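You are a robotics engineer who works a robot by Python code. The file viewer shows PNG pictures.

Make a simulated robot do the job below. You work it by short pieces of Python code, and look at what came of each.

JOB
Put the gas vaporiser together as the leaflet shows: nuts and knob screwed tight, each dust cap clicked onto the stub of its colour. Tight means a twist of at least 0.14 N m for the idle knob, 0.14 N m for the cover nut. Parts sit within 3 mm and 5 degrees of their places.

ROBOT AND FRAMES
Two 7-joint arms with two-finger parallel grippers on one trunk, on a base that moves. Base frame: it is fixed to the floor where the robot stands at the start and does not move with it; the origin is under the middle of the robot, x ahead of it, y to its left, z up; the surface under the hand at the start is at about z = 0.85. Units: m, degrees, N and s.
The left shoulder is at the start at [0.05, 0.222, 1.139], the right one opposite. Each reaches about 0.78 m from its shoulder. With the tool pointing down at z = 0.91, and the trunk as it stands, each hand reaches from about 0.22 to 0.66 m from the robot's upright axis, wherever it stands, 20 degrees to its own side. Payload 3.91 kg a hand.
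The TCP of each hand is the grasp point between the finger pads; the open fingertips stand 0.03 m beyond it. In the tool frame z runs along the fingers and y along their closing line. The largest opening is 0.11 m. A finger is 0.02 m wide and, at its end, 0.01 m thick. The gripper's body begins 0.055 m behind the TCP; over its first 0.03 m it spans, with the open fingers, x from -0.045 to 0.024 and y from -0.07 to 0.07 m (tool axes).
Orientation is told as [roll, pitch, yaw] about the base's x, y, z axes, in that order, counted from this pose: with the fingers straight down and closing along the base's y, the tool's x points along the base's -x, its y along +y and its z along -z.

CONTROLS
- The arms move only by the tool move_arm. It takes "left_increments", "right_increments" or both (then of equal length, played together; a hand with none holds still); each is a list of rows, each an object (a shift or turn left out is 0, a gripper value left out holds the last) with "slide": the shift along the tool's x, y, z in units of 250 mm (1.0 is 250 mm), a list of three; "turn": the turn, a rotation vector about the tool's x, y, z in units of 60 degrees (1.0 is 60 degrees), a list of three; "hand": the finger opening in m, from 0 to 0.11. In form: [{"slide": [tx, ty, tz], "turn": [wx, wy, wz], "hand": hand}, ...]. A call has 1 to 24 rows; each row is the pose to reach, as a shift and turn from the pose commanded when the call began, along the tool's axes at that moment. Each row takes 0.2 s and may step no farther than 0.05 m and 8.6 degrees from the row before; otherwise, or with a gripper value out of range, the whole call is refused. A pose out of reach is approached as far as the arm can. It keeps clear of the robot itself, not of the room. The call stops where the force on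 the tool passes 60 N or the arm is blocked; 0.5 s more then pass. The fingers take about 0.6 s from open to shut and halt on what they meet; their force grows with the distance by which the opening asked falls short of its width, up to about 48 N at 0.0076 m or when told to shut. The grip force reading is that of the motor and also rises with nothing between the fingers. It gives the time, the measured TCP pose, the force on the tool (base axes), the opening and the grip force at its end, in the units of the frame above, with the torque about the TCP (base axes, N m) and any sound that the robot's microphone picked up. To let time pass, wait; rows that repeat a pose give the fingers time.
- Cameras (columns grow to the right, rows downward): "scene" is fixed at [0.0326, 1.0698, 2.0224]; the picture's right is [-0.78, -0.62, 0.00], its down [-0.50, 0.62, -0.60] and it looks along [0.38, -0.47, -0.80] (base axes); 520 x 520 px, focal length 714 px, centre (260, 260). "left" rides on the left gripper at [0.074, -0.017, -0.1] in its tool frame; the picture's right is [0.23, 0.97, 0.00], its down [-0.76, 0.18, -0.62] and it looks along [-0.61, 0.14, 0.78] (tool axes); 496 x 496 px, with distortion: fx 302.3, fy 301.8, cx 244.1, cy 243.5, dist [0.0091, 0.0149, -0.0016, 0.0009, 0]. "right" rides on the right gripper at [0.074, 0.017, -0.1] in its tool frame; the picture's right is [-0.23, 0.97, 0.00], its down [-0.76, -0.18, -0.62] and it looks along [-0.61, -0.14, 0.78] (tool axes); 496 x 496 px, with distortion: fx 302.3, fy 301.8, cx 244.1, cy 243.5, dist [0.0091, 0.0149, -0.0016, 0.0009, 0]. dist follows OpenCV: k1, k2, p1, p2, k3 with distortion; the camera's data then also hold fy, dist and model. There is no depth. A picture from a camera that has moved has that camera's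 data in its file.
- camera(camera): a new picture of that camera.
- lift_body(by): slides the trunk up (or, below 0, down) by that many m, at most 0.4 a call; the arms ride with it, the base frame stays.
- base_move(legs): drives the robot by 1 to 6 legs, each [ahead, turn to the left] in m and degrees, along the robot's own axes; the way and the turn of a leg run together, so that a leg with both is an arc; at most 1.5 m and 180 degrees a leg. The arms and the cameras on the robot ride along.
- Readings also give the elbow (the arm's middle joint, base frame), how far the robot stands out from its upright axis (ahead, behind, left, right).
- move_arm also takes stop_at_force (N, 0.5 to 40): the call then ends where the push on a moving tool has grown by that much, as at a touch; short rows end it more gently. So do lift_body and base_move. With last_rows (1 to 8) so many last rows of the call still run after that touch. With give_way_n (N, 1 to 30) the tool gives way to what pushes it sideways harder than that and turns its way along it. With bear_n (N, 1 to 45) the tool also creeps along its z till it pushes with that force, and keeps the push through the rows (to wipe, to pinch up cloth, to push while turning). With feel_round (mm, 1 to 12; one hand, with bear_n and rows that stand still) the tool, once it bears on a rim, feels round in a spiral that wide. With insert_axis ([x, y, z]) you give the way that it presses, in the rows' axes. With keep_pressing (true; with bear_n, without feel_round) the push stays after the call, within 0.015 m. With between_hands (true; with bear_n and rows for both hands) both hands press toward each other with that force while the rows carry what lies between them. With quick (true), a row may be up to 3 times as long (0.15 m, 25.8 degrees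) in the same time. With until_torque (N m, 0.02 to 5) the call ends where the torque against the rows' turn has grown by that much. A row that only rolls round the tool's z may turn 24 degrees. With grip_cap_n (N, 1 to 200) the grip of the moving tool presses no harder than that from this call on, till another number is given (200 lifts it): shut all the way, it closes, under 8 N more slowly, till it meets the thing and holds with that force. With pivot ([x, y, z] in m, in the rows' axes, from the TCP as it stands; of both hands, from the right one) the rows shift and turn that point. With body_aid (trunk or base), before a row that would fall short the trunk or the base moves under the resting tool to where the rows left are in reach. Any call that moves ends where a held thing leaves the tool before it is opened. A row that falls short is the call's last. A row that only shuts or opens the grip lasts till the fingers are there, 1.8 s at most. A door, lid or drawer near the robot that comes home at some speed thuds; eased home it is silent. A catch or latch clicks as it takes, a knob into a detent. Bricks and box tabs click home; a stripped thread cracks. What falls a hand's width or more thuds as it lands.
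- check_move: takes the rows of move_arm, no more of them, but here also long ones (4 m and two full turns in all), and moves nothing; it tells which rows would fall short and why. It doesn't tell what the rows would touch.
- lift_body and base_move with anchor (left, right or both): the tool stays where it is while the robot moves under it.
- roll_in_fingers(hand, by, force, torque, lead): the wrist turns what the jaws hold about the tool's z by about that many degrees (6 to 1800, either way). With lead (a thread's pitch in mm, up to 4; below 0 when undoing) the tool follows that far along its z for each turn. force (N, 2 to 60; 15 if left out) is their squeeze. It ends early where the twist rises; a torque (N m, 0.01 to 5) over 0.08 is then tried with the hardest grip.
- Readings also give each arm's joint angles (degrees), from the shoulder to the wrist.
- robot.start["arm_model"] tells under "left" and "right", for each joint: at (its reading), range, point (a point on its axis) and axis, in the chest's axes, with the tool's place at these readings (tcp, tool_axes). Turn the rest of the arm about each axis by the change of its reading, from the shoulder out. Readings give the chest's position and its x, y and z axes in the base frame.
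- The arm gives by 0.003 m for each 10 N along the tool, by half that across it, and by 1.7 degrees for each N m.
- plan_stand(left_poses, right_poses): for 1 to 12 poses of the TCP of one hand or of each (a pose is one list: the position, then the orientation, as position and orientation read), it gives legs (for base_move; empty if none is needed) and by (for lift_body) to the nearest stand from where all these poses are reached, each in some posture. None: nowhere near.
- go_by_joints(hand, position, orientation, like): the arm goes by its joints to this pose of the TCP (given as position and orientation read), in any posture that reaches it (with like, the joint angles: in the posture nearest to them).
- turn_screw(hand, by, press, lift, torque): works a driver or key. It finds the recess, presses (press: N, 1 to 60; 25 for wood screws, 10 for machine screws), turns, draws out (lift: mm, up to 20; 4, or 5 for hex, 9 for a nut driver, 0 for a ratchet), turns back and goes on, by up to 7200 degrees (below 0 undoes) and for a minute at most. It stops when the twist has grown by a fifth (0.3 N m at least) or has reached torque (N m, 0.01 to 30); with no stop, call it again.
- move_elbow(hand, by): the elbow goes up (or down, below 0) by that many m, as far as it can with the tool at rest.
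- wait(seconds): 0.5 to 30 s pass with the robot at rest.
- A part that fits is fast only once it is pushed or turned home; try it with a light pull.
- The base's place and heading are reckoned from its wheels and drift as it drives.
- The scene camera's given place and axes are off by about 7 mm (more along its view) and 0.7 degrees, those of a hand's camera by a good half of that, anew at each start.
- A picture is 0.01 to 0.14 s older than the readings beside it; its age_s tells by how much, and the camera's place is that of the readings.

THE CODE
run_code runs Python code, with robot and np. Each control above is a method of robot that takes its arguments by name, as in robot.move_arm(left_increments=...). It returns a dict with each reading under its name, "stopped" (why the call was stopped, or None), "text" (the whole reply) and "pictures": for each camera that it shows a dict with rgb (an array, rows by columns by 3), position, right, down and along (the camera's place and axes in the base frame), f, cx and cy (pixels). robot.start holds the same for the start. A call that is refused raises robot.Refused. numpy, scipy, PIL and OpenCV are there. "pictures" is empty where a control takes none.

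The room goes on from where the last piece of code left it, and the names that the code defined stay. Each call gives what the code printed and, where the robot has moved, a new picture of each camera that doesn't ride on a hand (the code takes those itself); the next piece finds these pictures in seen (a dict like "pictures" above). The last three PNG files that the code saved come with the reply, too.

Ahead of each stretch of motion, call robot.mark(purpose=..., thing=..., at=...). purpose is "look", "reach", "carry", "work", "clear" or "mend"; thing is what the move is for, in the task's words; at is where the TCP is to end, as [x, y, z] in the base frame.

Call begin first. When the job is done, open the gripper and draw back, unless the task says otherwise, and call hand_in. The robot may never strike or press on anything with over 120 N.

Request:
begin()

```text
The code runs in /workdir/runs/start0.
clock: 0.0
left_position: [0.2735, 0.2968, 1.1777]
left_orientation: [-0.1, 0.0, 0.0]
left_wrist_force: [-0.1, -0.9, -0.8]
left_moment: [-0.04, 0.01, 0.01]
left_finger_gap: 0.11
left_finger_force: 0.0
left_joint angles: [4.7, 121.0, 30.2, 119.9, -45.1, 100.2, -138.5]
left_elbow: [0.0569, 0.4724, 1.3006]
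right_position: [0.3349, 0.0672, 1.1435]
right_orientation: [0.0, 0.0, -0.1]
right_wrist_force: [0.2, 0.3, -0.2]
right_moment: [0.01, 0.01, 0.01]
right_finger_gap: 0.11
right_finger_force: 0.1
right_joint angles: [107.4, 0.0, -70.7, 87.5, 107.5, -109.2, 93.5]
right_elbow: [0.3337, -0.2024, 1.2343]
trunk travel left (down, up): [-0.381, 0.102]
robot x, y, heading: [-0.0005, 0.0006, -0.0]
stands out: [0.397, 0.293, 0.546, 0.293]
chest position: [0.0002, -0.0007, 1.1394]
chest axes: [[1.0, 0.0, 0.0], [0.0, 1.0, 0.0], [0.0, 0.0, 1.0]]
at 0 s; pictures: scene
```

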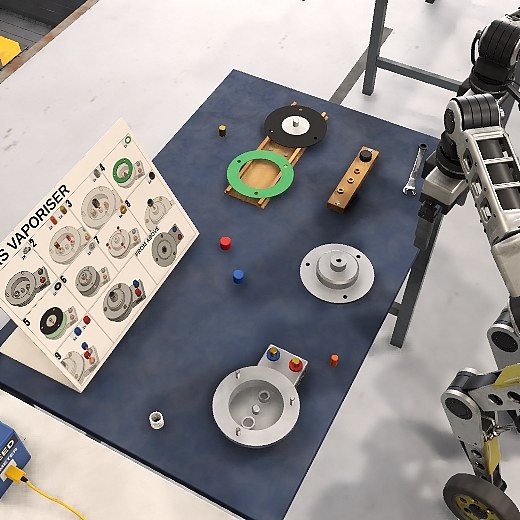

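```python
from PIL import Image
import cv2, json
print(robot.start.keys())
print(robot.start['text'])
print(robot.start['arm_model'])
def save(p,name,scale=1,crop=None):
    im=Image.fromarray(np.asarray(p['rgb'] if isinstance(p,dict) else p).astype(np.uint8))
    if crop: im=im.crop(crop)
    if scale!=1: im=im.resize((int(im.width*scale),int(im.height*scale)),Image.LANCZOS)
    im.save(name)
S0=robot.start['pictures']['scene']
print({k:v for k,v in S0.items() if k!='rgb'})
r=robot.camera(camera='left'); L0=r['pictures']['left']
r=robot.camera(camera='right'); R0=r['pictures']['right']
print({k:v for k,v in L0.items() if k!='rgb'})
save(S0,'s.png',2);save(L0,'l.png',2);save(R0,'r.png',2)
```

```text
dict_keys(['stopped', 'text', 'clock', 'left_position', 'left_orientation', 'left_wrist_force', 'left_moment', 'left_finger_gap', 'left_finger_force', 'left_joint angles', 'left_elbow', 'right_position', 'right_orientation', 'right_wrist_force', 'right_moment', 'right_finger_gap', 'right_finger_force', 'right_joint angles', 'right_elbow', 'trunk travel left (down, up)', 'robot x, y, heading', 'stands out', 'chest position', 'chest axes', 'pictures', 'arm_model'])
clock: 0.0
left_position: [0.2735, 0.2968, 1.1777]
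left_orientation: [-0.1, 0.0, 0.0]
left_wrist_force: [-0.1, -0.9, -0.8]
left_moment: [-0.04, 0.01, 0.01]
left_finger_gap: 0.11
left_finger_force: 0.0
left_joint angles: [4.7, 121.0, 30.2, 119.9, -45.1, 100.2, -138.5]
left_elbow: [0.0569, 0.4724, 1.3006]
right_position: [0.3349, 0.0672, 1.1435]
right_orientation: [0.0, 0.0, -0.1]
right_wrist_force: [0.2, 0.3, -0.2]
right_moment: [0.01, 0.01, 0.01]
right_finger_gap: 0.11
right_finger_force: 0.1
right_joint angles: [107.4, 0.0, -70.7, 87.5, 107.5, -109.2, 93.5]
right_elbow: [0.3337, -0.2024, 1.2343]
trunk travel left (down, up): [-0.381, 0.102]
robot x, y, heading: [-0.0005, 0.0006, -0.0]
stands out: [0.397, 0.293, 0.546, 0.293]
chest position: [0.0002, -0.0007, 1.1394]
chest axes: [[1.0, 0.0, 0.0], [0.0, 1.0, 0.0], [0.0, 0.0, 1.0]]
{'left': {'at': [4.71, 121.03, 30.2, 119.92, -45.07, 100.23, -138.5], 'range': [[-66.0, 170.0], [-23.0, 147.0], [-147.0, 147.0], [2.0, 144.0], [-164.0, 164.0], [-115.0, 115.0], [-172.0, 172.0]], 'point': [[0.05, 0.1578, 0.0], [0.05, 0.2222, 0.0], [0.0462, 0.2987, 0.0459], [0.0539, 0.4721, 0.1629], [0.1293, 0.4242, 0.1932], [0.2737, 0.2965, 0.228], [0.2737, 0.2965, 0.173]], 'axis': [[0.0, -1.0, 0.0], [0.9966, 0.0, 0.0822], [0.0424, -0.8569, -0.5138], [0.5622, 0.4455, -0.6967], [-0.737, 0.6521, -0.1776], [0.6627, 0.7489, -0.0001], [0.0, 0.0001, 1.0]], 'slides': [False, False, False, False, False, False, False], 'tcp': [0.2737, 0.2965, 0.038], 'tool_axes': [[-1.0, 0.0, 0.0], [0.0, 1.0, -0.0001], [0.0, -0.0001, -1.0]]}, 'right': {'at': [107.38, -0.03, -70.66, 87.47, 107.54, -109.18, 93.48], 'range': [[-66.0, 170.0], [-23.0, 147.0], [-147.0, 147.0], [2.0, 144.0], [-164.0, 164.0], [-115.0, 115.0], [-172.0, 172.0]], 'point': [[0.05, -0.1578, 0.0], [0.05, -0.2222, 0.0], [0.1352, -0.2222, 0.0267], [0.332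, -0.2032, 0.0952], [0.3459, -0.1172, 0.1312], [0.3347, 0.0674, 0.1956], [0.3347, 0.0675, 0.1406]], 'axis': [[0.0, -1.0, 0.0], [0.2987, 0.0, -0.9543], [0.9543, 0.0005, 0.2987], [-0.2817, -0.3311, 0.9005], [-0.0572, 0.9427, 0.3287], [0.9982, 0.0605, 0.0], [-0.0001, 0.0002, -1.0]], 'slides': [False, False, False, False, False, False, False], 'tcp': [0.3347, 0.0675, 0.0056], 'tool_axes': [[-1.0, 0.0002, 0.0001], [0.0002, 1.0, 0.0002], [-0.0001, 0.0002, -1.0]]}}
{'position': array([0.0326, 1.0698, 2.0224]), 'right': array([-0.7818, -0.6236,  0.    ]), 'down': array([-0.4965,  0.6225, -0.6049]), 'along': array([ 0.3772, -0.4729, -0.7963]), 'f': 714.3, 'cx': 260.0, 'cy': 260.0, 'age_s': 0.117}
{'position': array([0.2004, 0.2788, 1.2779]), 'right': array([-0.2282,  0.9736, -0.0016]), 'down': array([0.7607, 0.1792, 0.6239]), 'along': array([ 0.6077,  0.1411, -0.7815]), 'f': 302.3, 'cx': 244.1, 'cy': 243.5, 'fy': 301.8, 'dist': array([ 0.0091,  0.0149, -0.0016,  0.0009,  0.    ]), 'model': 'radial', 'age_s': 0.108}
at 0 s; pictures: s.png, l.png, r.png
```

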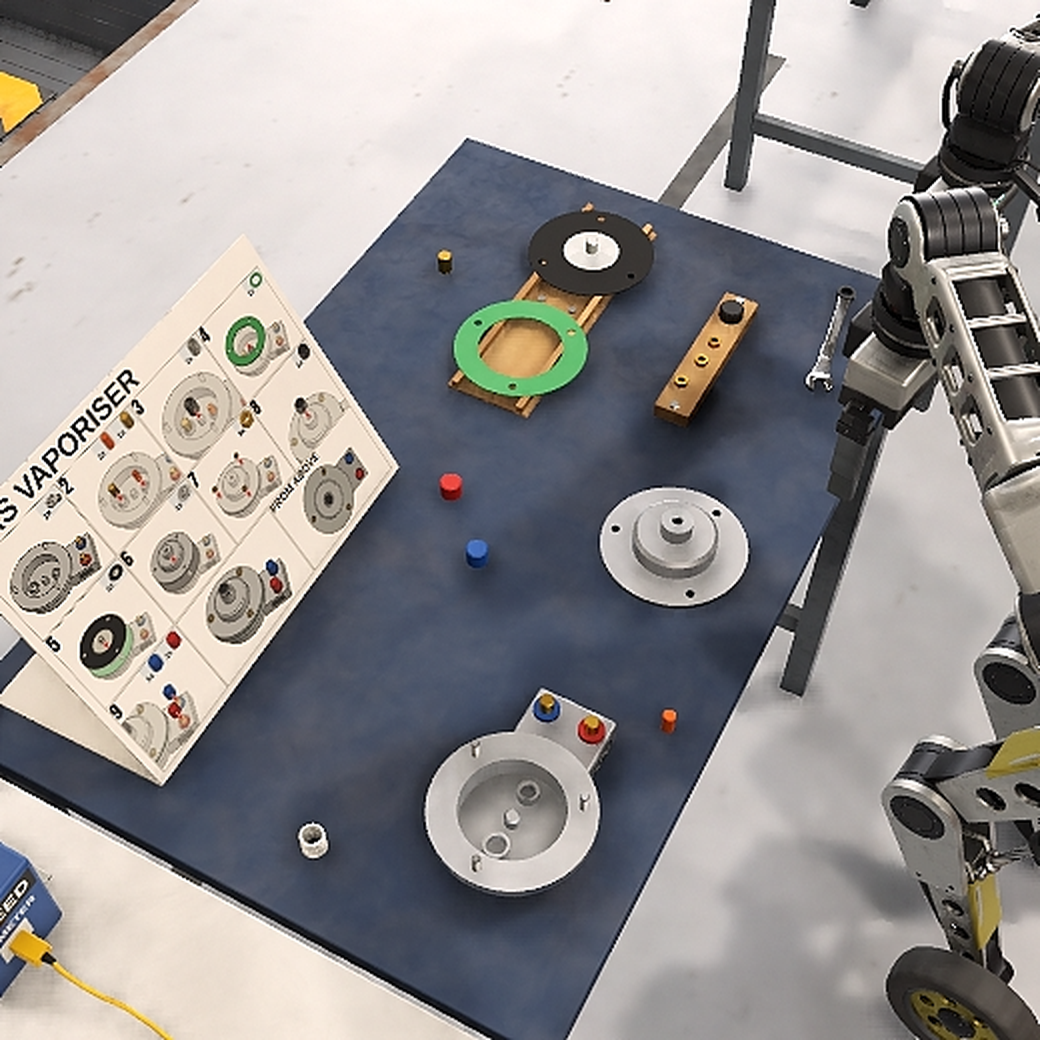

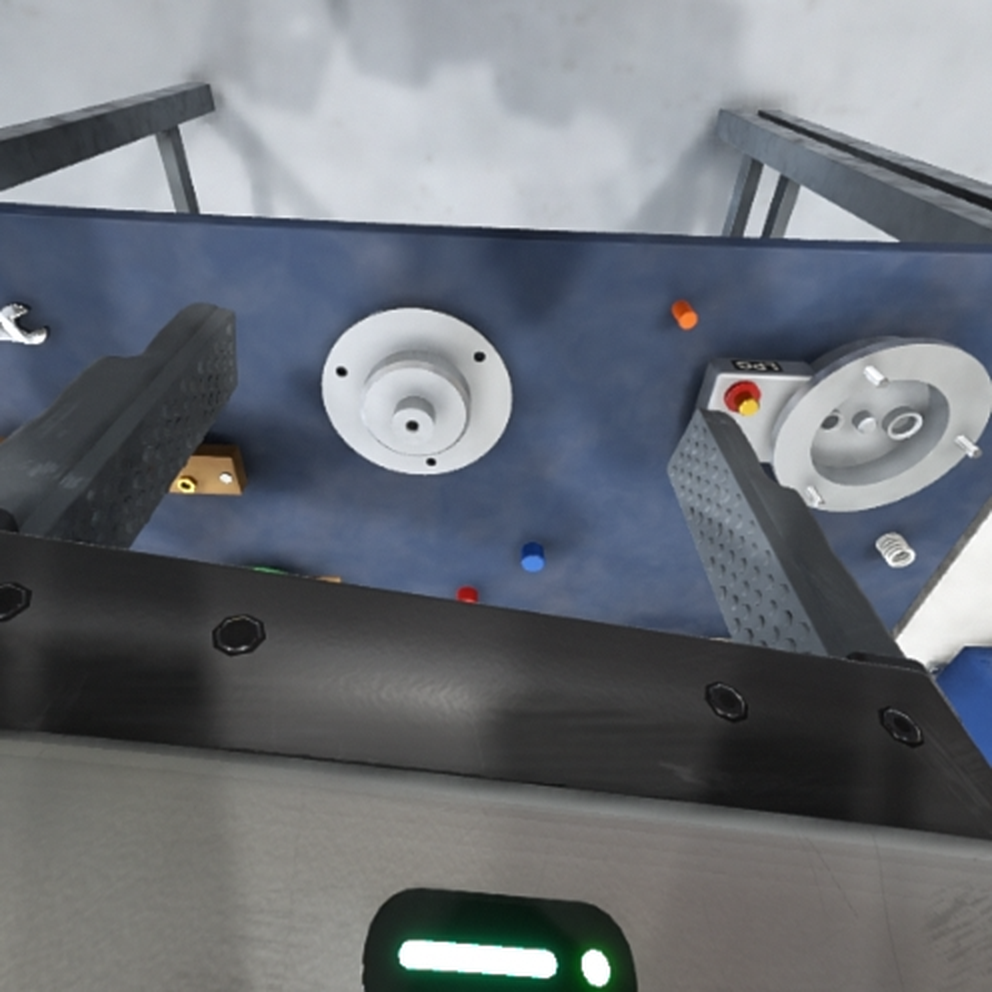

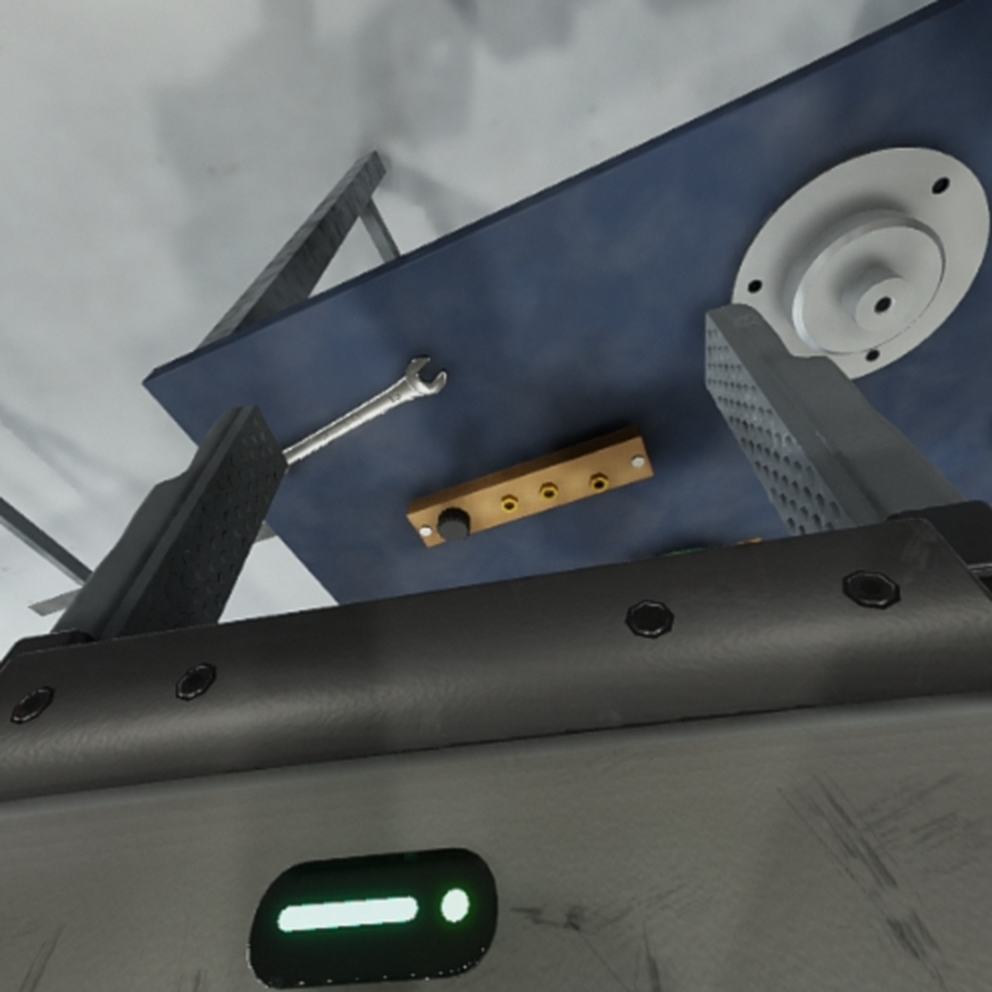

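```python
def avg(cam,n=6):
    ps=[robot.camera(camera=cam)['pictures'][cam] for i in range(n)]
    p=dict(ps[-1]); p['rgb']=np.mean([np.asarray(q['rgb'],float) for q in ps],0)
    return p
S=avg('scene',10)
print(np.abs(S['rgb']-S0['rgb']).mean())
def ray(p,u,v):
    if 'dist' in p:
        K=np.array([[p['f'],0,p['cx']],[0,p['fy'],p['cy']],[0,0,1]])
        x,y=cv2.undistortPoints(np.array([[[u,v]]],float),K,np.array(p['dist'],float))[0,0]
    else:
        x,y=(u-p['cx'])/p['f'],(v-p['cy'])/p['f']
    d=x*np.array(p['right'])+y*np.array(p['down'])+np.array(p['along'])
    return np.array(p['position']),d/np.linalg.norm(d)
def onz(p,u,v,z):
    o,d=ray(p,u,v); return o+d*(z-o[2])/d[2]
def proj(p,X):
    X=np.atleast_2d(X)-np.array(p['position'])
    x=X@np.array(p['right']);y=X@np.array(p['down']);z=X@np.array(p['along'])
    x=x/z;y=y/z
    if 'dist' in p:
        k1,k2,p1,p2,k3=p['dist'];r2=x*x+y*y;f=1+k1*r2+k2*r2**2+k3*r2**3
        x,y=x*f+2*p1*x*y+p2*(r2+2*x*x),y*f+p1*(r2+2*y*y)+2*p2*x*y
    return np.stack([p['f']*x+p['cx'],p.get('fy',p['f'])*y+p['cy']],-1)
def tri(obs):
    A=np.zeros((3,3));b=np.zeros(3);rs=[]
    for p,u,v in obs:
        o,d=ray(p,u,v);M=np.eye(3)-np.outer(d,d);A+=M;b+=M@o;rs.append((o,M))
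    X=np.linalg.solve(A,b)
    return X,[round(float(np.linalg.norm(M@(X-o))),4) for o,M in rs]
A=onz(S,81,392,.85);B=onz(S,199,233.5,.85);print(A,B)
e=(B-A)/np.linalg.norm(B-A)
o,d=ray(S,122,117);t=((B-o)@e)/(d@e);C=o+t*d;print(C,np.linalg.norm(C-B))
up=(C-B)/np.linalg.norm(C-B)
W=np.linalg.norm(B-A);H=np.linalg.norm(C-B)
def rect(p,O,ex,ey,w,h,res):
    xs=np.arange(0,w,res);ys=np.arange(0,h,res)
    X,Y=np.meshgrid(xs,ys)
    P=O+X.reshape(-1,1)*ex+Y.reshape(-1,1)*ey
    uv=proj(p,P).reshape(len(ys),len(xs),2).astype(np.float32)
    return np.clip(cv2.remap(np.asarray(p['rgb'],np.float32),uv[...,0],uv[...,1],cv2.INTER_CUBIC),0,255)
im=rect(S,A+up*H,e,-up,W,H,W/1400)
save(im,'leaf.png')
```

```text
0.6732569033530569
[0.65407484 0.80952878 0.85      ] [0.73311448 0.39904667 0.85      ]
[0.8783121  0.42700493 1.11259851] 0.3013668756236924
at 0 s; pictures: leaf.png
```

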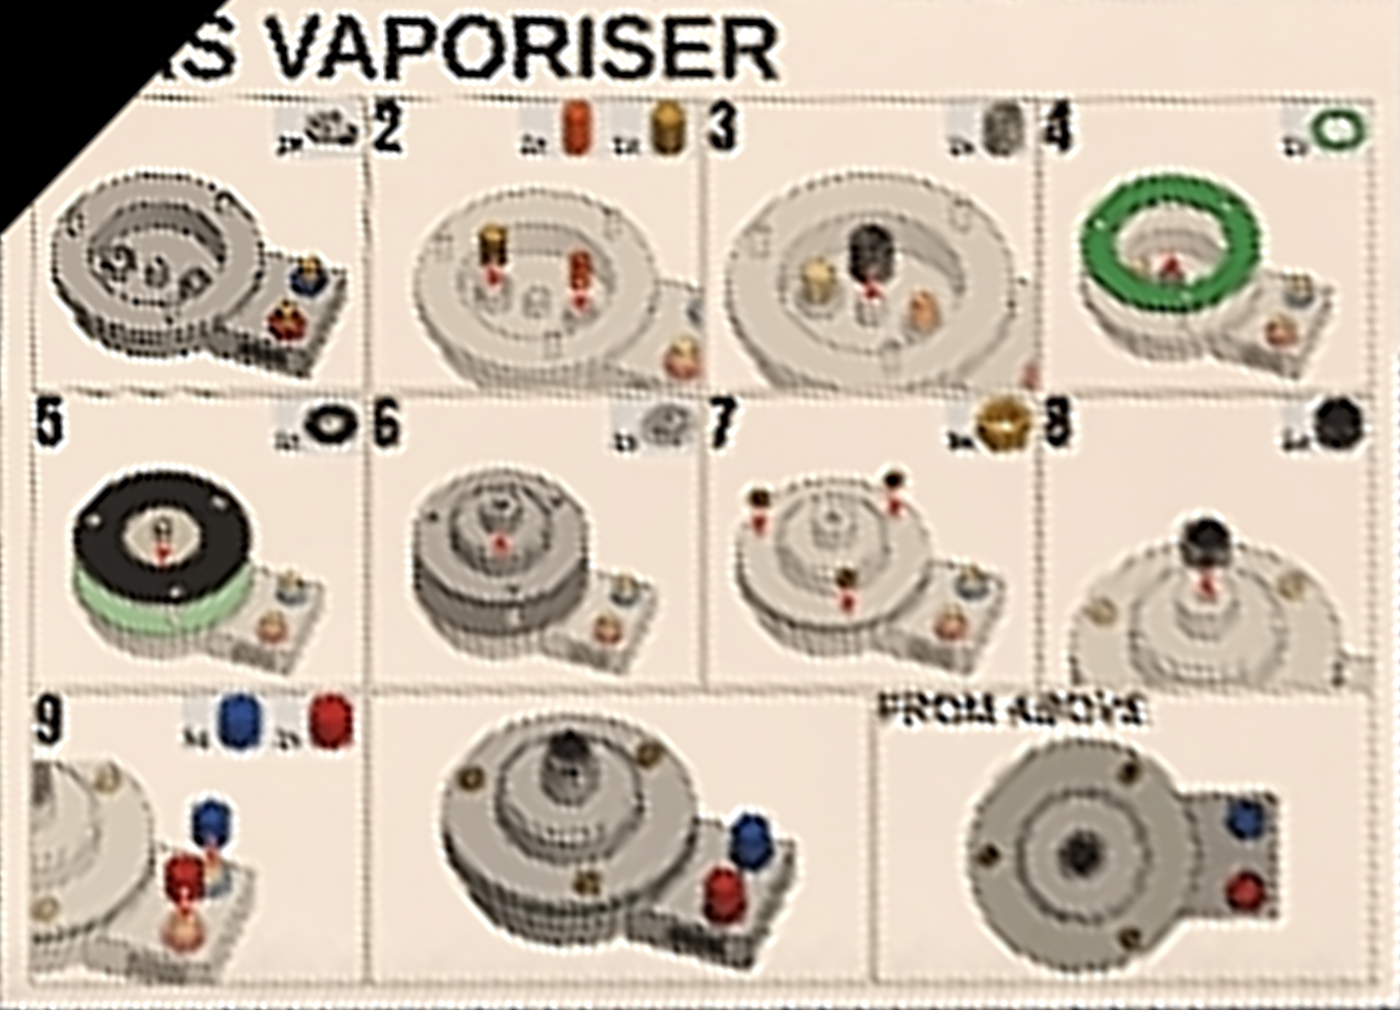

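```python
L0=avg('left',6);R0=avg('right',6)
from PIL import ImageDraw
def crop(p,box,scale,name,grid=10,pts=None):
    rgb=np.asarray(p['rgb'] if isinstance(p,dict) else p,np.float32)
    x0,y0,x1,y1=box
    # output pixel (i,j) <-> source (x0+i/scale, y0+j/scale)
    M=np.array([[scale,0,-x0*scale],[0,scale,-y0*scale]],np.float32)
    o=cv2.warpAffine(rgb,M,(int((x1-x0)*scale),int((y1-y0)*scale)),flags=cv2.INTER_CUBIC)
    im=Image.fromarray(np.clip(o,0,255).astype(np.uint8));d=ImageDraw.Draw(im)
    if grid:
        for x in range(int(np.ceil(x0/grid)*grid),int(x1),grid):
            d.line([((x-x0)*scale,0),((x-x0)*scale,8)],fill=(255,255,0));d.text(((x-x0)*scale+2,8),str(x),fill=(255,255,0))
        for y in range(int(np.ceil(y0/grid)*grid),int(y1),grid):
            d.line([(0,(y-y0)*scale),(8,(y-y0)*scale)],fill=(255,255,0));d.text((10,(y-y0)*scale-4),str(y),fill=(255,255,0))
    if pts is not None:
        for u,v in pts:
            a,b=(u-x0)*scale,(v-y0)*scale
            d.ellipse([a-1,b-1,a+1,b+1],fill=(255,0,255))
    if name: im.save(name)
    return im
crop(S,(135,320,355,460),6,'a.png')
crop(S,(200,90,400,230),6,'b.png')
crop(L0,(320,130,496,300),6,'c.png')
```

```text
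at 0 s; pictures: a.png, b.png, c.png
```

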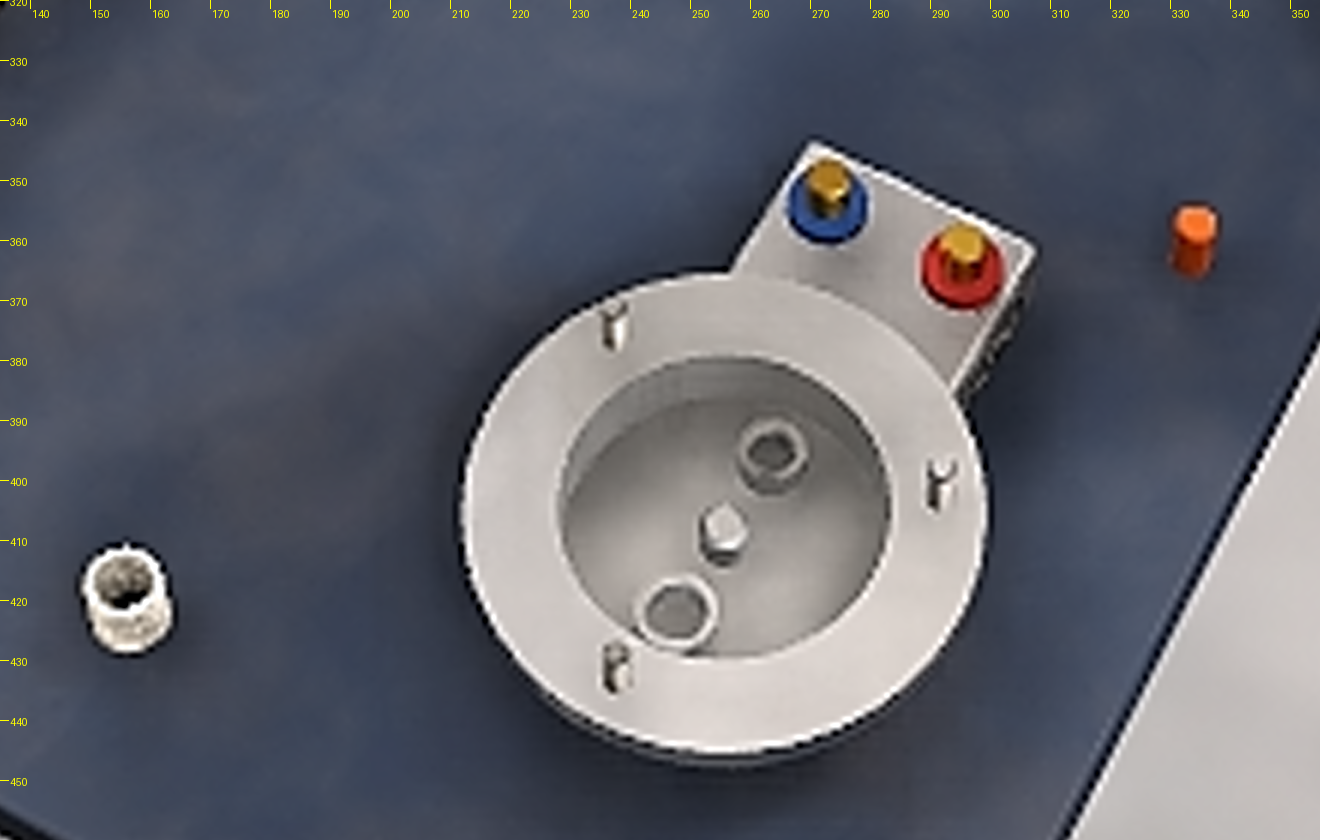

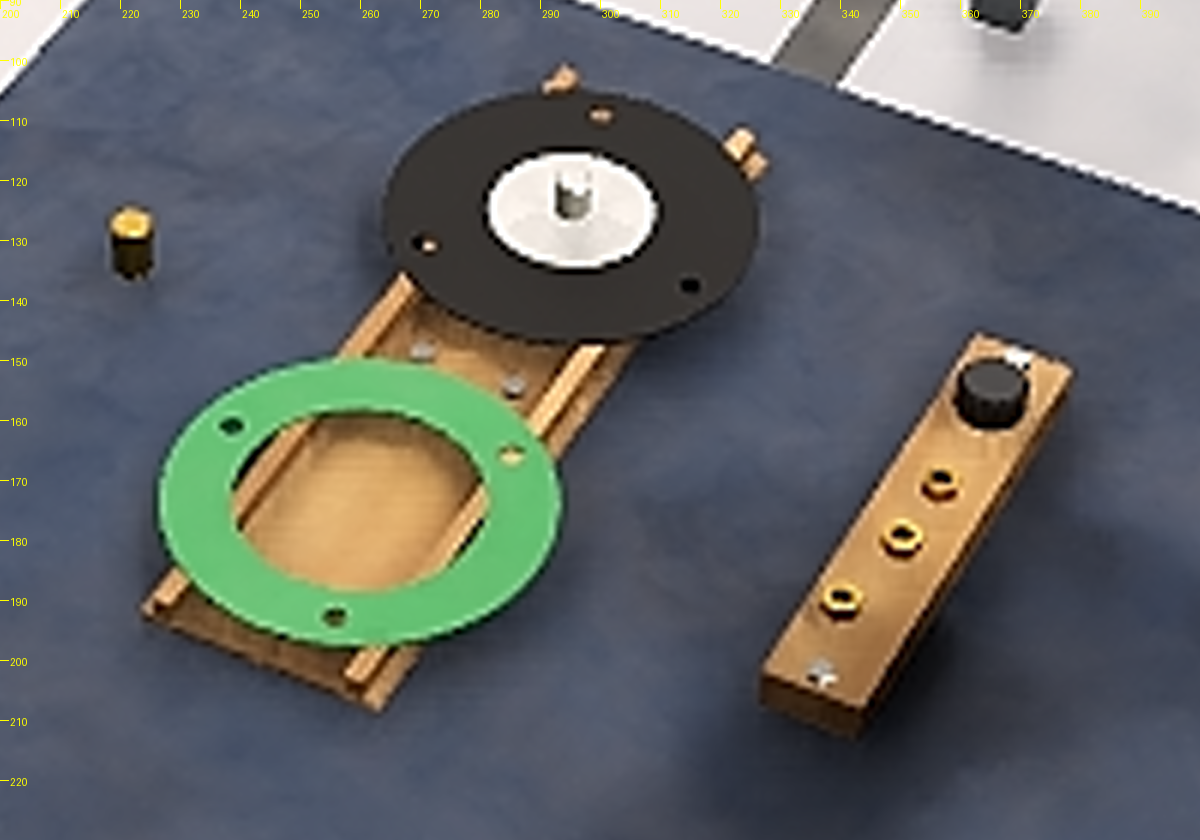

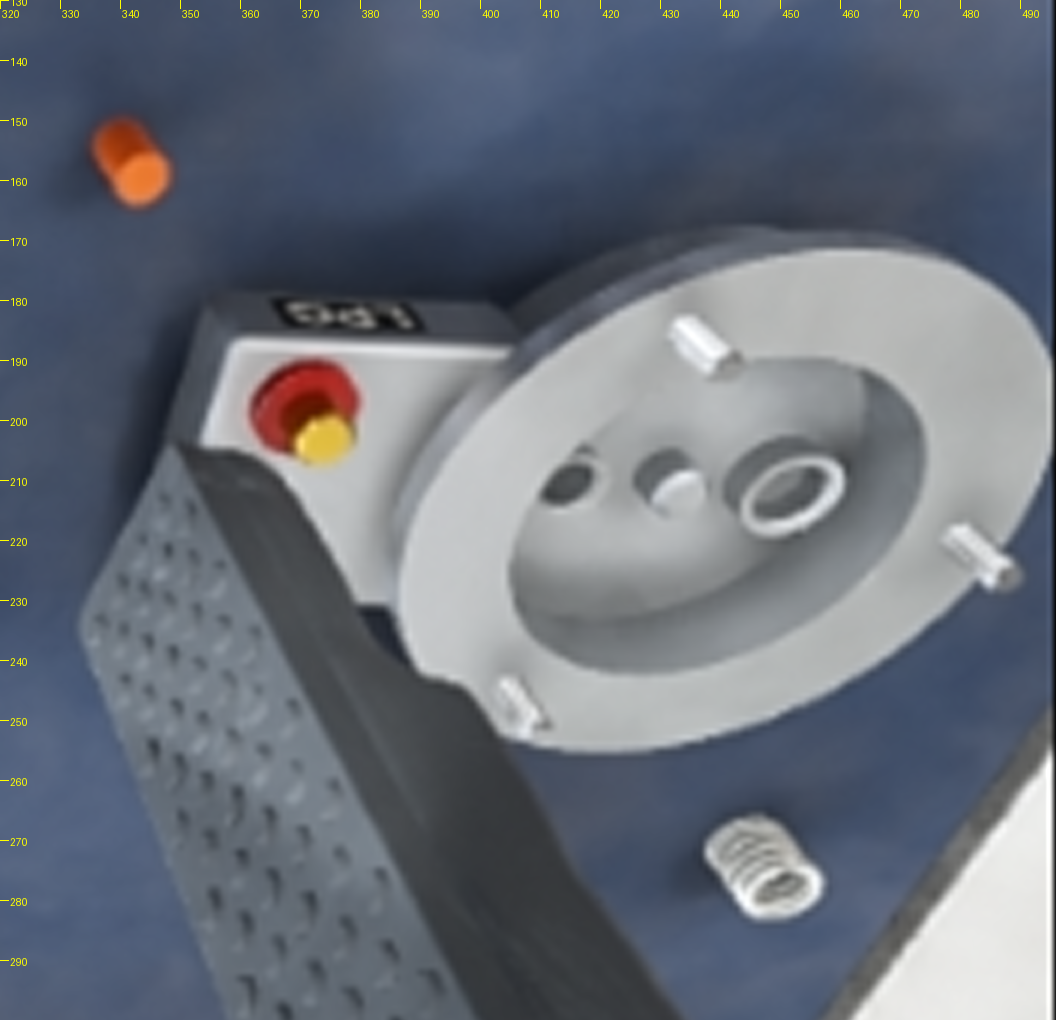

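```python
crop(S,(210,220,390,320),6,'a.png')
crop(L0,(70,140,290,310),6,'b.png')
crop(R0,(190,60,496,290),4,'c.png')
```

```text
at 0 s; pictures: a.png, b.png, c.png
```

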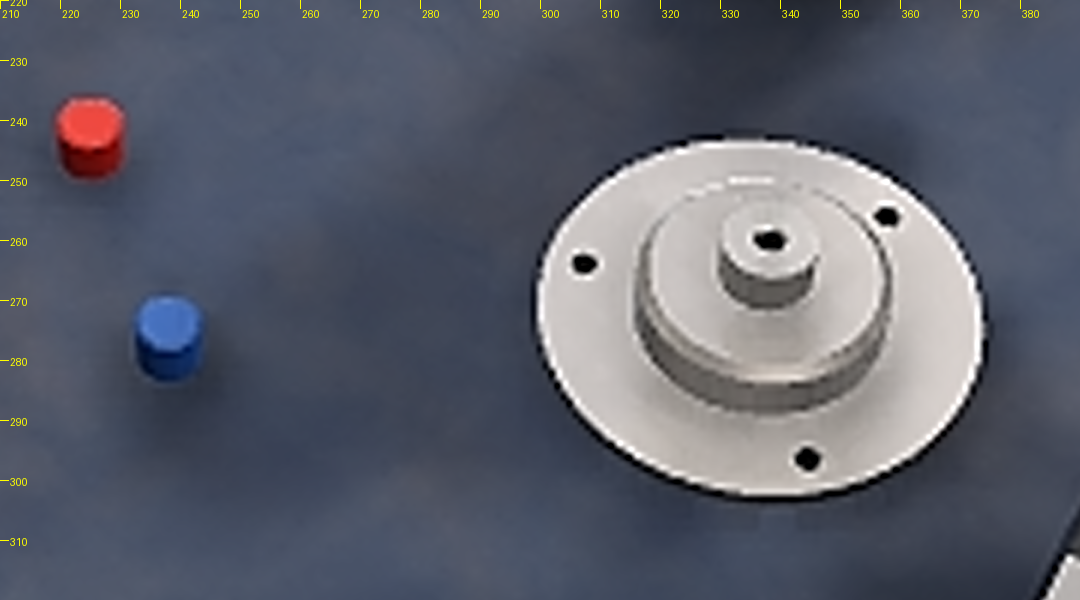

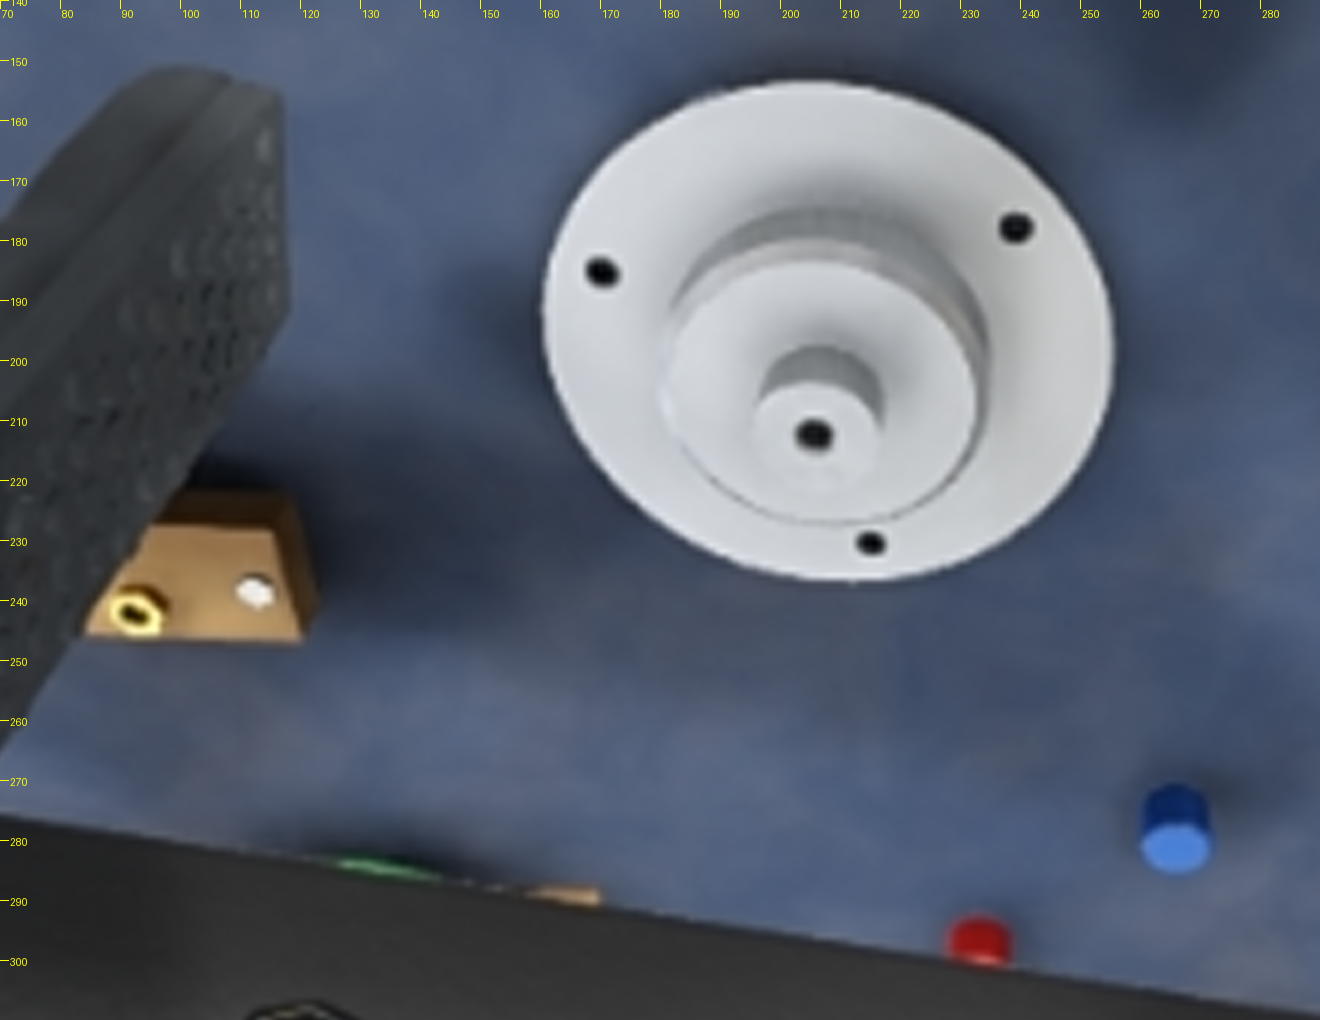

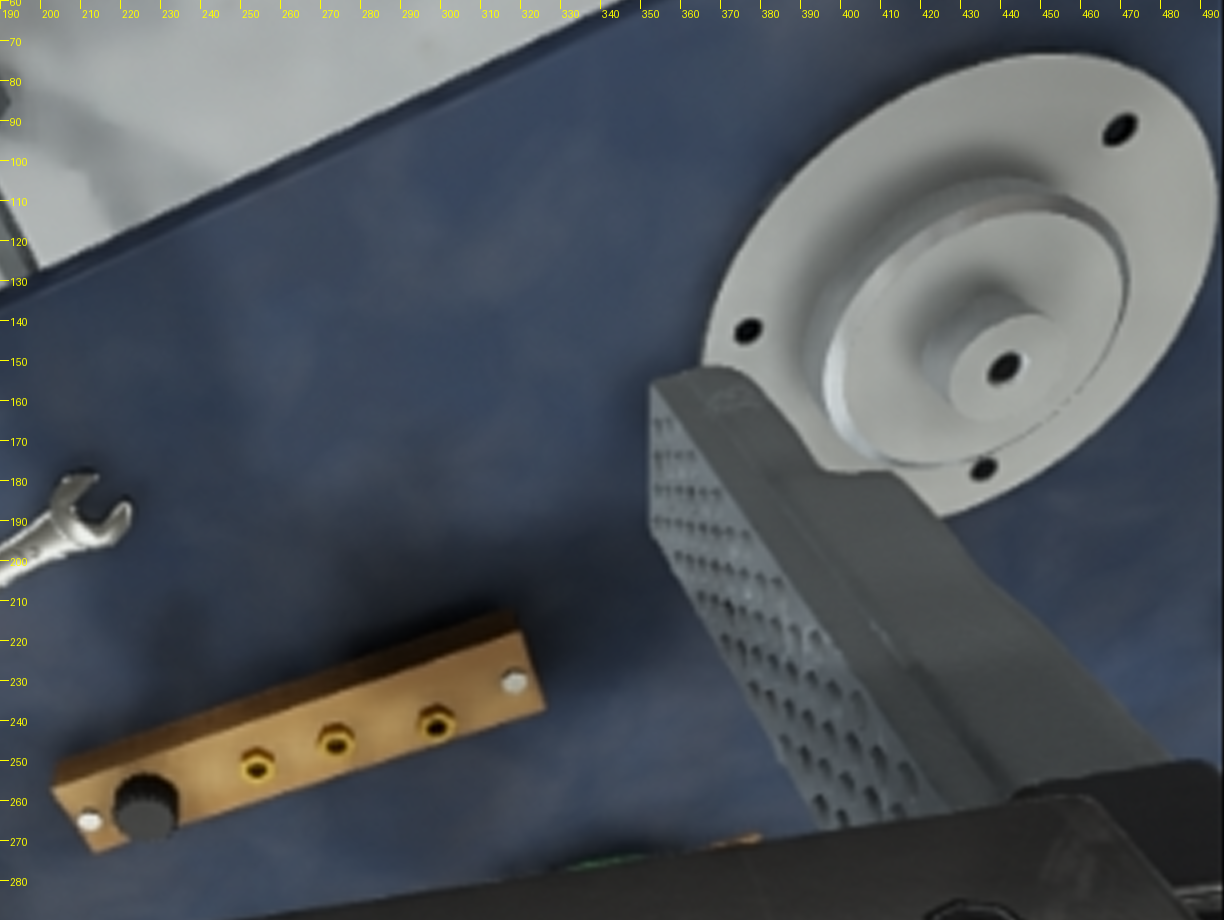

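```python
np.set_printoptions(precision=4,suppress=True,linewidth=160)
def px(box0,scale,x,y): return (box0[0]+x/scale,box0[1]+y/scale)
sa=lambda x,y:(S,)+px((135,320),6,x,y)
sb=lambda x,y:(S,)+px((200,90),6,x,y)
sc=lambda x,y:(S,)+px((210,220),6,x,y)
la=lambda x,y:(L0,)+px((320,130),6,x,y)
lb=lambda x,y:(L0,)+px((70,140),6,x,y)
ra=lambda x,y:(R0,)+px((190,60),4,x,y)
O={
'covA':[sc(887,216),lb(602,272),ra(748,330.5)],
'covB':[sc(807,459),lb(1016,227),ra(1120,129)],
'covC':[sc(584,263),lb(871,543),ra(984,469)],
'covT':[sc(769,240),lb(814.5,435),ra(1004,367.5)],
'blue':[sc(168,323),lb(1176,848)],
'nut1':[sb(842,598),lb(135,614),ra(437,726)],
'nut2':[sb(902,535),ra(337,745)],
'nut3':[sb(940,480),ra(257,769)],
'knob':[sb(993,382),ra(146,816)],
'scr1':[sb(821,670),lb(255,592),ra(514,682)],
'scr2':[sb(1018,356),ra(90,821)],
'orange':[sa(1196,224),la(141,179)],
'rstub':[sa(962,243),la(324,439)],
'post':[sa(724,526),la(679,492)],
'seatB':[sa(677,611),la(792,495)],
'seatO':[sa(772,451),la(566,485)],
'spring':[sa(125,582),la(783,886)],
'stud1':[sa(940,499),la(685,329)],
'stud2':[sa(617,682),la(960,537)],
'stud3':[sa(616,339),la(512,688)],
}
for k,v in O.items(): print(k,*tri(v))
for k,(x,y,z) in dict(brass=(132,223,.87),dia=(573,182,.89),gA=(232,426,.87),gB=(511,455,.87),gC=(335,616,.87),dA=(601,115,.87),dB=(425,243,.87),dC=(690,286,.87)).items():
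    print(k,onz(*sb(x,y),z))
print('red',onz(*sc(91,122),.868))
for u,v in [(234,69.5),(440,138),(285,519)]: print(onz(S,u,v,.85))
```

```text
covA [0.4458 0.2232 0.8386] [0.0077, 0.0096, 0.0033]
covB [0.4088 0.3272 0.8385] [0.0063, 0.0085, 0.004]
covC [0.5165 0.3072 0.84  ] [0.0079, 0.0089, 0.0029]
covT [0.4573 0.2855 0.8791] [0.0075, 0.009, 0.0032]
blue [0.6089 0.4231 0.8493] [0.0077, 0.0077]
nut1 [0.5741 0.1036 0.8595] [0.0106, 0.0109, 0.0008]
nut2 [0.5756 0.0648 0.8515] [0.0048, 0.0048]
nut3 [0.5816 0.0299 0.8499] [0.0053, 0.0053]
knob [ 0.5914 -0.0208  0.8568] [0.0051, 0.0051]
scr1 [0.5615 0.1357 0.8557] [0.0101, 0.0103, 0.0012]
scr2 [ 0.5963 -0.0479  0.8476] [0.0054, 0.0054]
orange [0.3417 0.4635 0.8481] [0.004, 0.004]
rstub [0.3864 0.527  0.8754] [0.004, 0.004]
post [0.3891 0.6387 0.8579] [0.0034, 0.0034]
seatB [0.383  0.6683 0.8581] [0.0035, 0.0035]
seatO [0.3943 0.6098 0.8556] [0.0039, 0.0039]
spring [0.5147 0.7616 0.858 ] [0.0031, 0.0031]
stud1 [0.3403 0.5985 0.873 ] [0.0032, 0.0032]
stud2 [0.3771 0.702  0.8762] [0.0033, 0.0033]
stud3 [0.4479 0.6176 0.8761] [0.0044, 0.0044]
brass [0.894  0.1337 0.87  ]
dia [0.7598 0.0249 0.89  ]
gA [0.7918 0.1955 0.87  ]
gB [0.7002 0.1419 0.87  ]
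gC [0.7007 0.2468 0.87  ]
dA [ 0.7877 -0.0323  0.87  ]
dB [0.7968 0.0708 0.87  ]
dC [0.7014 0.0258 0.87  ]
red [0.6678 0.3892 0.868 ]
[ 1.0261 -0.068   0.85  ]
[ 0.4809 -0.176   0.85  ]
[0.2286 0.7593 0.85  ]
at 0 s; pictures: none, as the robot has not moved
```

```python
from scipy.spatial.transform import Rotation as Rot
from scipy.optimize import least_squares
def camR(p): return np.array([p['right'],p['down'],p['along']]).T
def adj(p,d):
    R=camR(p);q=dict(p);q['position']=np.array(p['position'])+R@d[:3]
    R2=R@Rot.from_rotvec(d[3:6]).as_matrix();q['right'],q['down'],q['along']=R2.T
    return q
keys=list(O);X0=np.array([tri(O[k])[0] for k in keys])
def res(x):
    cams={id(S):adj(S,x[:6]),id(L0):adj(L0,x[6:12]),id(R0):adj(R0,x[12:18])}
    r=[x[:3]/[.005,.005,.008],x[3:6]/.008,x[6:9]/.0025,x[9:12]/.0045,x[12:15]/.0025,x[15:18]/.0045]
    for k,X in zip(keys,x[18:].reshape(-1,3)):
        for p,u,v in O[k]: r.append((proj(cams[id(p)],X)[0]-[u,v])/.4)
    return np.concatenate(r)
sol=least_squares(res,np.r_[np.zeros(18),X0.ravel()],loss='soft_l1')
print(sol.x[:18].reshape(3,6),sol.cost)
P0=dict(zip(keys,sol.x[18:].reshape(-1,3)))
for k in keys: print(k,P0[k])
Sa=adj(S,sol.x[:6])
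for k,(x,y,z) in dict(brass=(132,223,.865),dia=(573,182,.88),gA=(232,426,.865),gB=(511,455,.865),gC=(335,616,.865),dA=(601,115,.865),dB=(425,243,.865),dC=(690,286,.865)).items():
    P0[k]=onz(Sa,*sb(x,y)[1:],z);print(k,P0[k])
P0['red']=onz(Sa,*sc(91,122)[1:],P0['blue'][2]);print(P0['red'])
for u,v in [(234,69.5),(440,138),(285,519),(418,250),(0,385)]: print(onz(Sa,u,v,.845))
print('wheel',onz(Sa,476,510,.1),'leg foot',onz(Sa,397,346,0))
for z in (.2,.3,.4,.5,.6,.7): print(z,onz(Sa,458,405,z),onz(Sa,505,340,z))
crop(S,(360,0,520,520),2.5,'a.png',20)
```

```text
[[ 0.0008 -0.0016  0.0008  0.0083  0.0025 -0.0017]
 [ 0.002  -0.0009  0.0009  0.0015  0.0035  0.0082]
 [-0.001   0.0014 -0.0004 -0.0031 -0.001  -0.0028]] 5.470465332488553
covA [0.4426 0.2211 0.8497]
covB [0.4062 0.3233 0.8496]
covC [0.5129 0.3036 0.8499]
covT [0.4542 0.2823 0.8888]
blue [0.6024 0.4198 0.8626]
nut1 [0.571  0.1022 0.8674]
nut2 [0.5718 0.0619 0.8673]
nut3 [0.5776 0.0278 0.8664]
knob [ 0.587  -0.0217  0.8734]
scr1 [0.5583 0.1341 0.8641]
scr2 [ 0.5918 -0.0482  0.8649]
orange [0.338  0.4595 0.8674]
rstub [0.3825 0.5215 0.8911]
post [0.3861 0.6315 0.8725]
seatB [0.3804 0.6607 0.8723]
seatO [0.3911 0.6029 0.8706]
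spring [0.5109 0.7533 0.8705]
stud1 [0.338  0.5916 0.888 ]
stud2 [0.3749 0.6939 0.8894]
stud3 [0.4441 0.6108 0.8895]
brass [0.9094 0.109  0.865 ]
dia [ 0.7771 -0.0065  0.88  ]
gA [0.8052 0.1723 0.865 ]
gB [0.7126 0.1179 0.865 ]
gC [0.7125 0.2249 0.865 ]
dA [ 0.8024 -0.0603  0.865 ]
dB [0.8111 0.0451 0.865 ]
dC [ 0.7144 -0.0006  0.865 ]
[0.6788 0.3696 0.8626]
[ 1.0449 -0.0974  0.845 ]
[ 0.4911 -0.2063  0.845 ]
[0.2338 0.7451 0.845 ]
[0.3543 0.1248 0.845 ]
[0.7891 0.8785 0.845 ]
wheel [-0.0248  0.2024  0.1   ] leg foot [ 0.4305 -0.1605  0.    ]
0.2 [0.157  0.0173 0.2   ] [ 0.1514 -0.2574  0.2   ]
0.3 [0.1502 0.0749 0.3   ] [ 0.1449 -0.1847  0.3   ]
0.4 [0.1434 0.1326 0.4   ] [ 0.1385 -0.112   0.4   ]
0.5 [0.1366 0.1902 0.5   ] [ 0.132  -0.0392  0.5   ]
0.6 [0.1298 0.2479 0.6   ] [0.1255 0.0335 0.6   ]
0.7 [0.123  0.3055 0.7   ] [0.119  0.1062 0.7   ]
at 0 s; pictures: a.png
```

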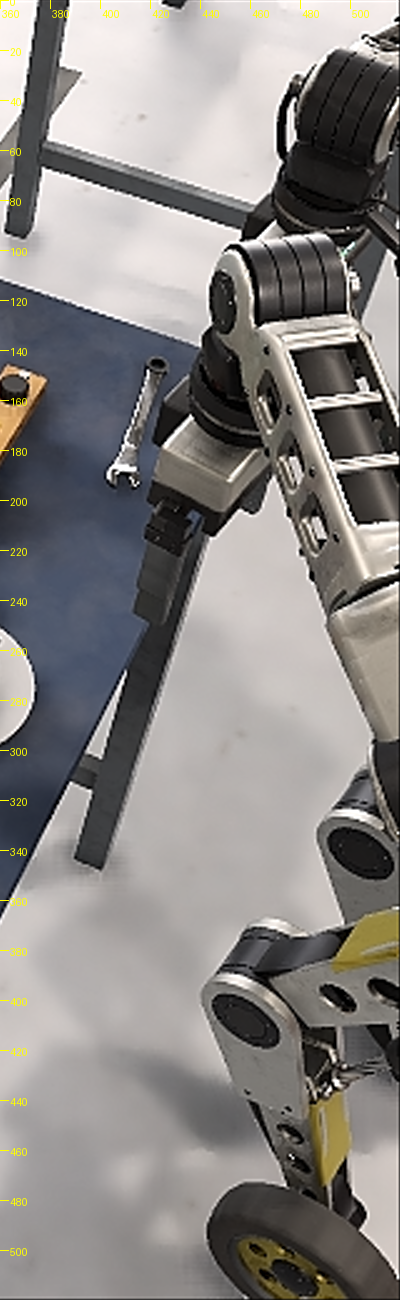

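```python
th=np.radians(15.1);eu=np.array([np.cos(th),np.sin(th)]);ev=np.array([-np.sin(th),np.cos(th)])
def legs_end(legs,s=(0,0,0)):
    x,y,h=s;h=np.radians(h)
    for a,t in legs:
        t=np.radians(t)
        if abs(t)<1e-6: x+=a*np.cos(h);y+=a*np.sin(h)
        else: x+=a/t*(np.sin(h+t)-np.sin(h));y-=a/t*(np.cos(h+t)-np.cos(h))
        h+=t
    return np.array([x,y,np.degrees(h)])
def ps(**k):
    try:
        r=robot.plan_stand(**k);print(r['text'])
        if r.get('legs'): e=legs_end(r['legs']);print('  ->',e,'u,v',e[:2]@eu,e[:2]@ev)
    except robot.Refused as ex: print('ref',ex)
ps(right_poses=[[.909,.109,.885,0,0,0]])
ps(left_poses=[[.909,.109,.885,0,0,0]])
ps(right_poses=[[.909,.109,.885,0,0,0],[.386,.66,.91,0,0,70]])
ps(right_poses=[[.909,.109,.885,0,0,0],[.386,.66,.91,0,0,70]],left_poses=[[.511,.753,.885,0,0,30],[.386,.63,.91,0,0,30]])
ps(right_poses=[[.776,-.005,.9,0,0,0],[.386,.66,.91,0,0,70]],left_poses=[[.511,.753,.885,0,0,30],[.386,.63,.91,0,0,30]])
for u in (.8,.84,.88,.92):
    a=u*eu+.0*ev;b=u*eu+.44*ev
    ps(right_poses=[[*a,.9,0,0,15]],left_poses=[[*b,.9,0,0,15]])
```

```text
legs: [[0.0, 18.4], [1.1859, 0.0], [0.0, -18.4]]
by: 0.0
  -> [1.1253 0.3743 0.    ] u,v 1.1839335603225765 0.06826517957135081
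legs: [[0.0, -37.9], [0.8551, 0.0], [0.0, 37.9]]
by: 0.0
  -> [ 0.6747 -0.5253  0.    ] u,v 0.5146120262973165 -0.6829132246414401
legs: [[0.0, 45.0], [0.2121, 0.0], [0.0, 45.0]]
by: 0.0
  -> [ 0.15  0.15 90.  ] u,v 0.18386880044924137 0.10572924960178741
legs: None
by: None
legs: [[0.0, 63.4], [0.3354, 0.0], [0.0, -33.4]]
by: 0.0
  -> [ 0.1502  0.2999 30.    ] u,v 0.2231182609510726 0.25042244633852023
legs: [[0.0, 45.0], [0.3182, 0.0], [0.0, -30.0]]
by: -0.2
  -> [ 0.225  0.225 15.   ] u,v 0.27584654551130877 0.15861879878966878
legs: [[0.0, 14.9], [1.1643, 0.0], [0.0, 0.1]]
by: 0.0
  -> [ 1.1252  0.2994 15.    ] u,v 1.1642929066859653 -0.004064165442744991
legs: [[0.0, 18.4], [1.1859, 0.0], [0.0, -18.4]]
by: 0.0
  -> [1.1253 0.3743 0.    ] u,v 1.1839335603225765 0.06826517957135081
legs: [[0.0, 18.4], [1.1859, 0.0], [0.0, -18.4]]
by: 0.0
  -> [1.1253 0.3743 0.    ] u,v 1.1839335603225765 0.06826517957135081
at 0 s; pictures: scene
```

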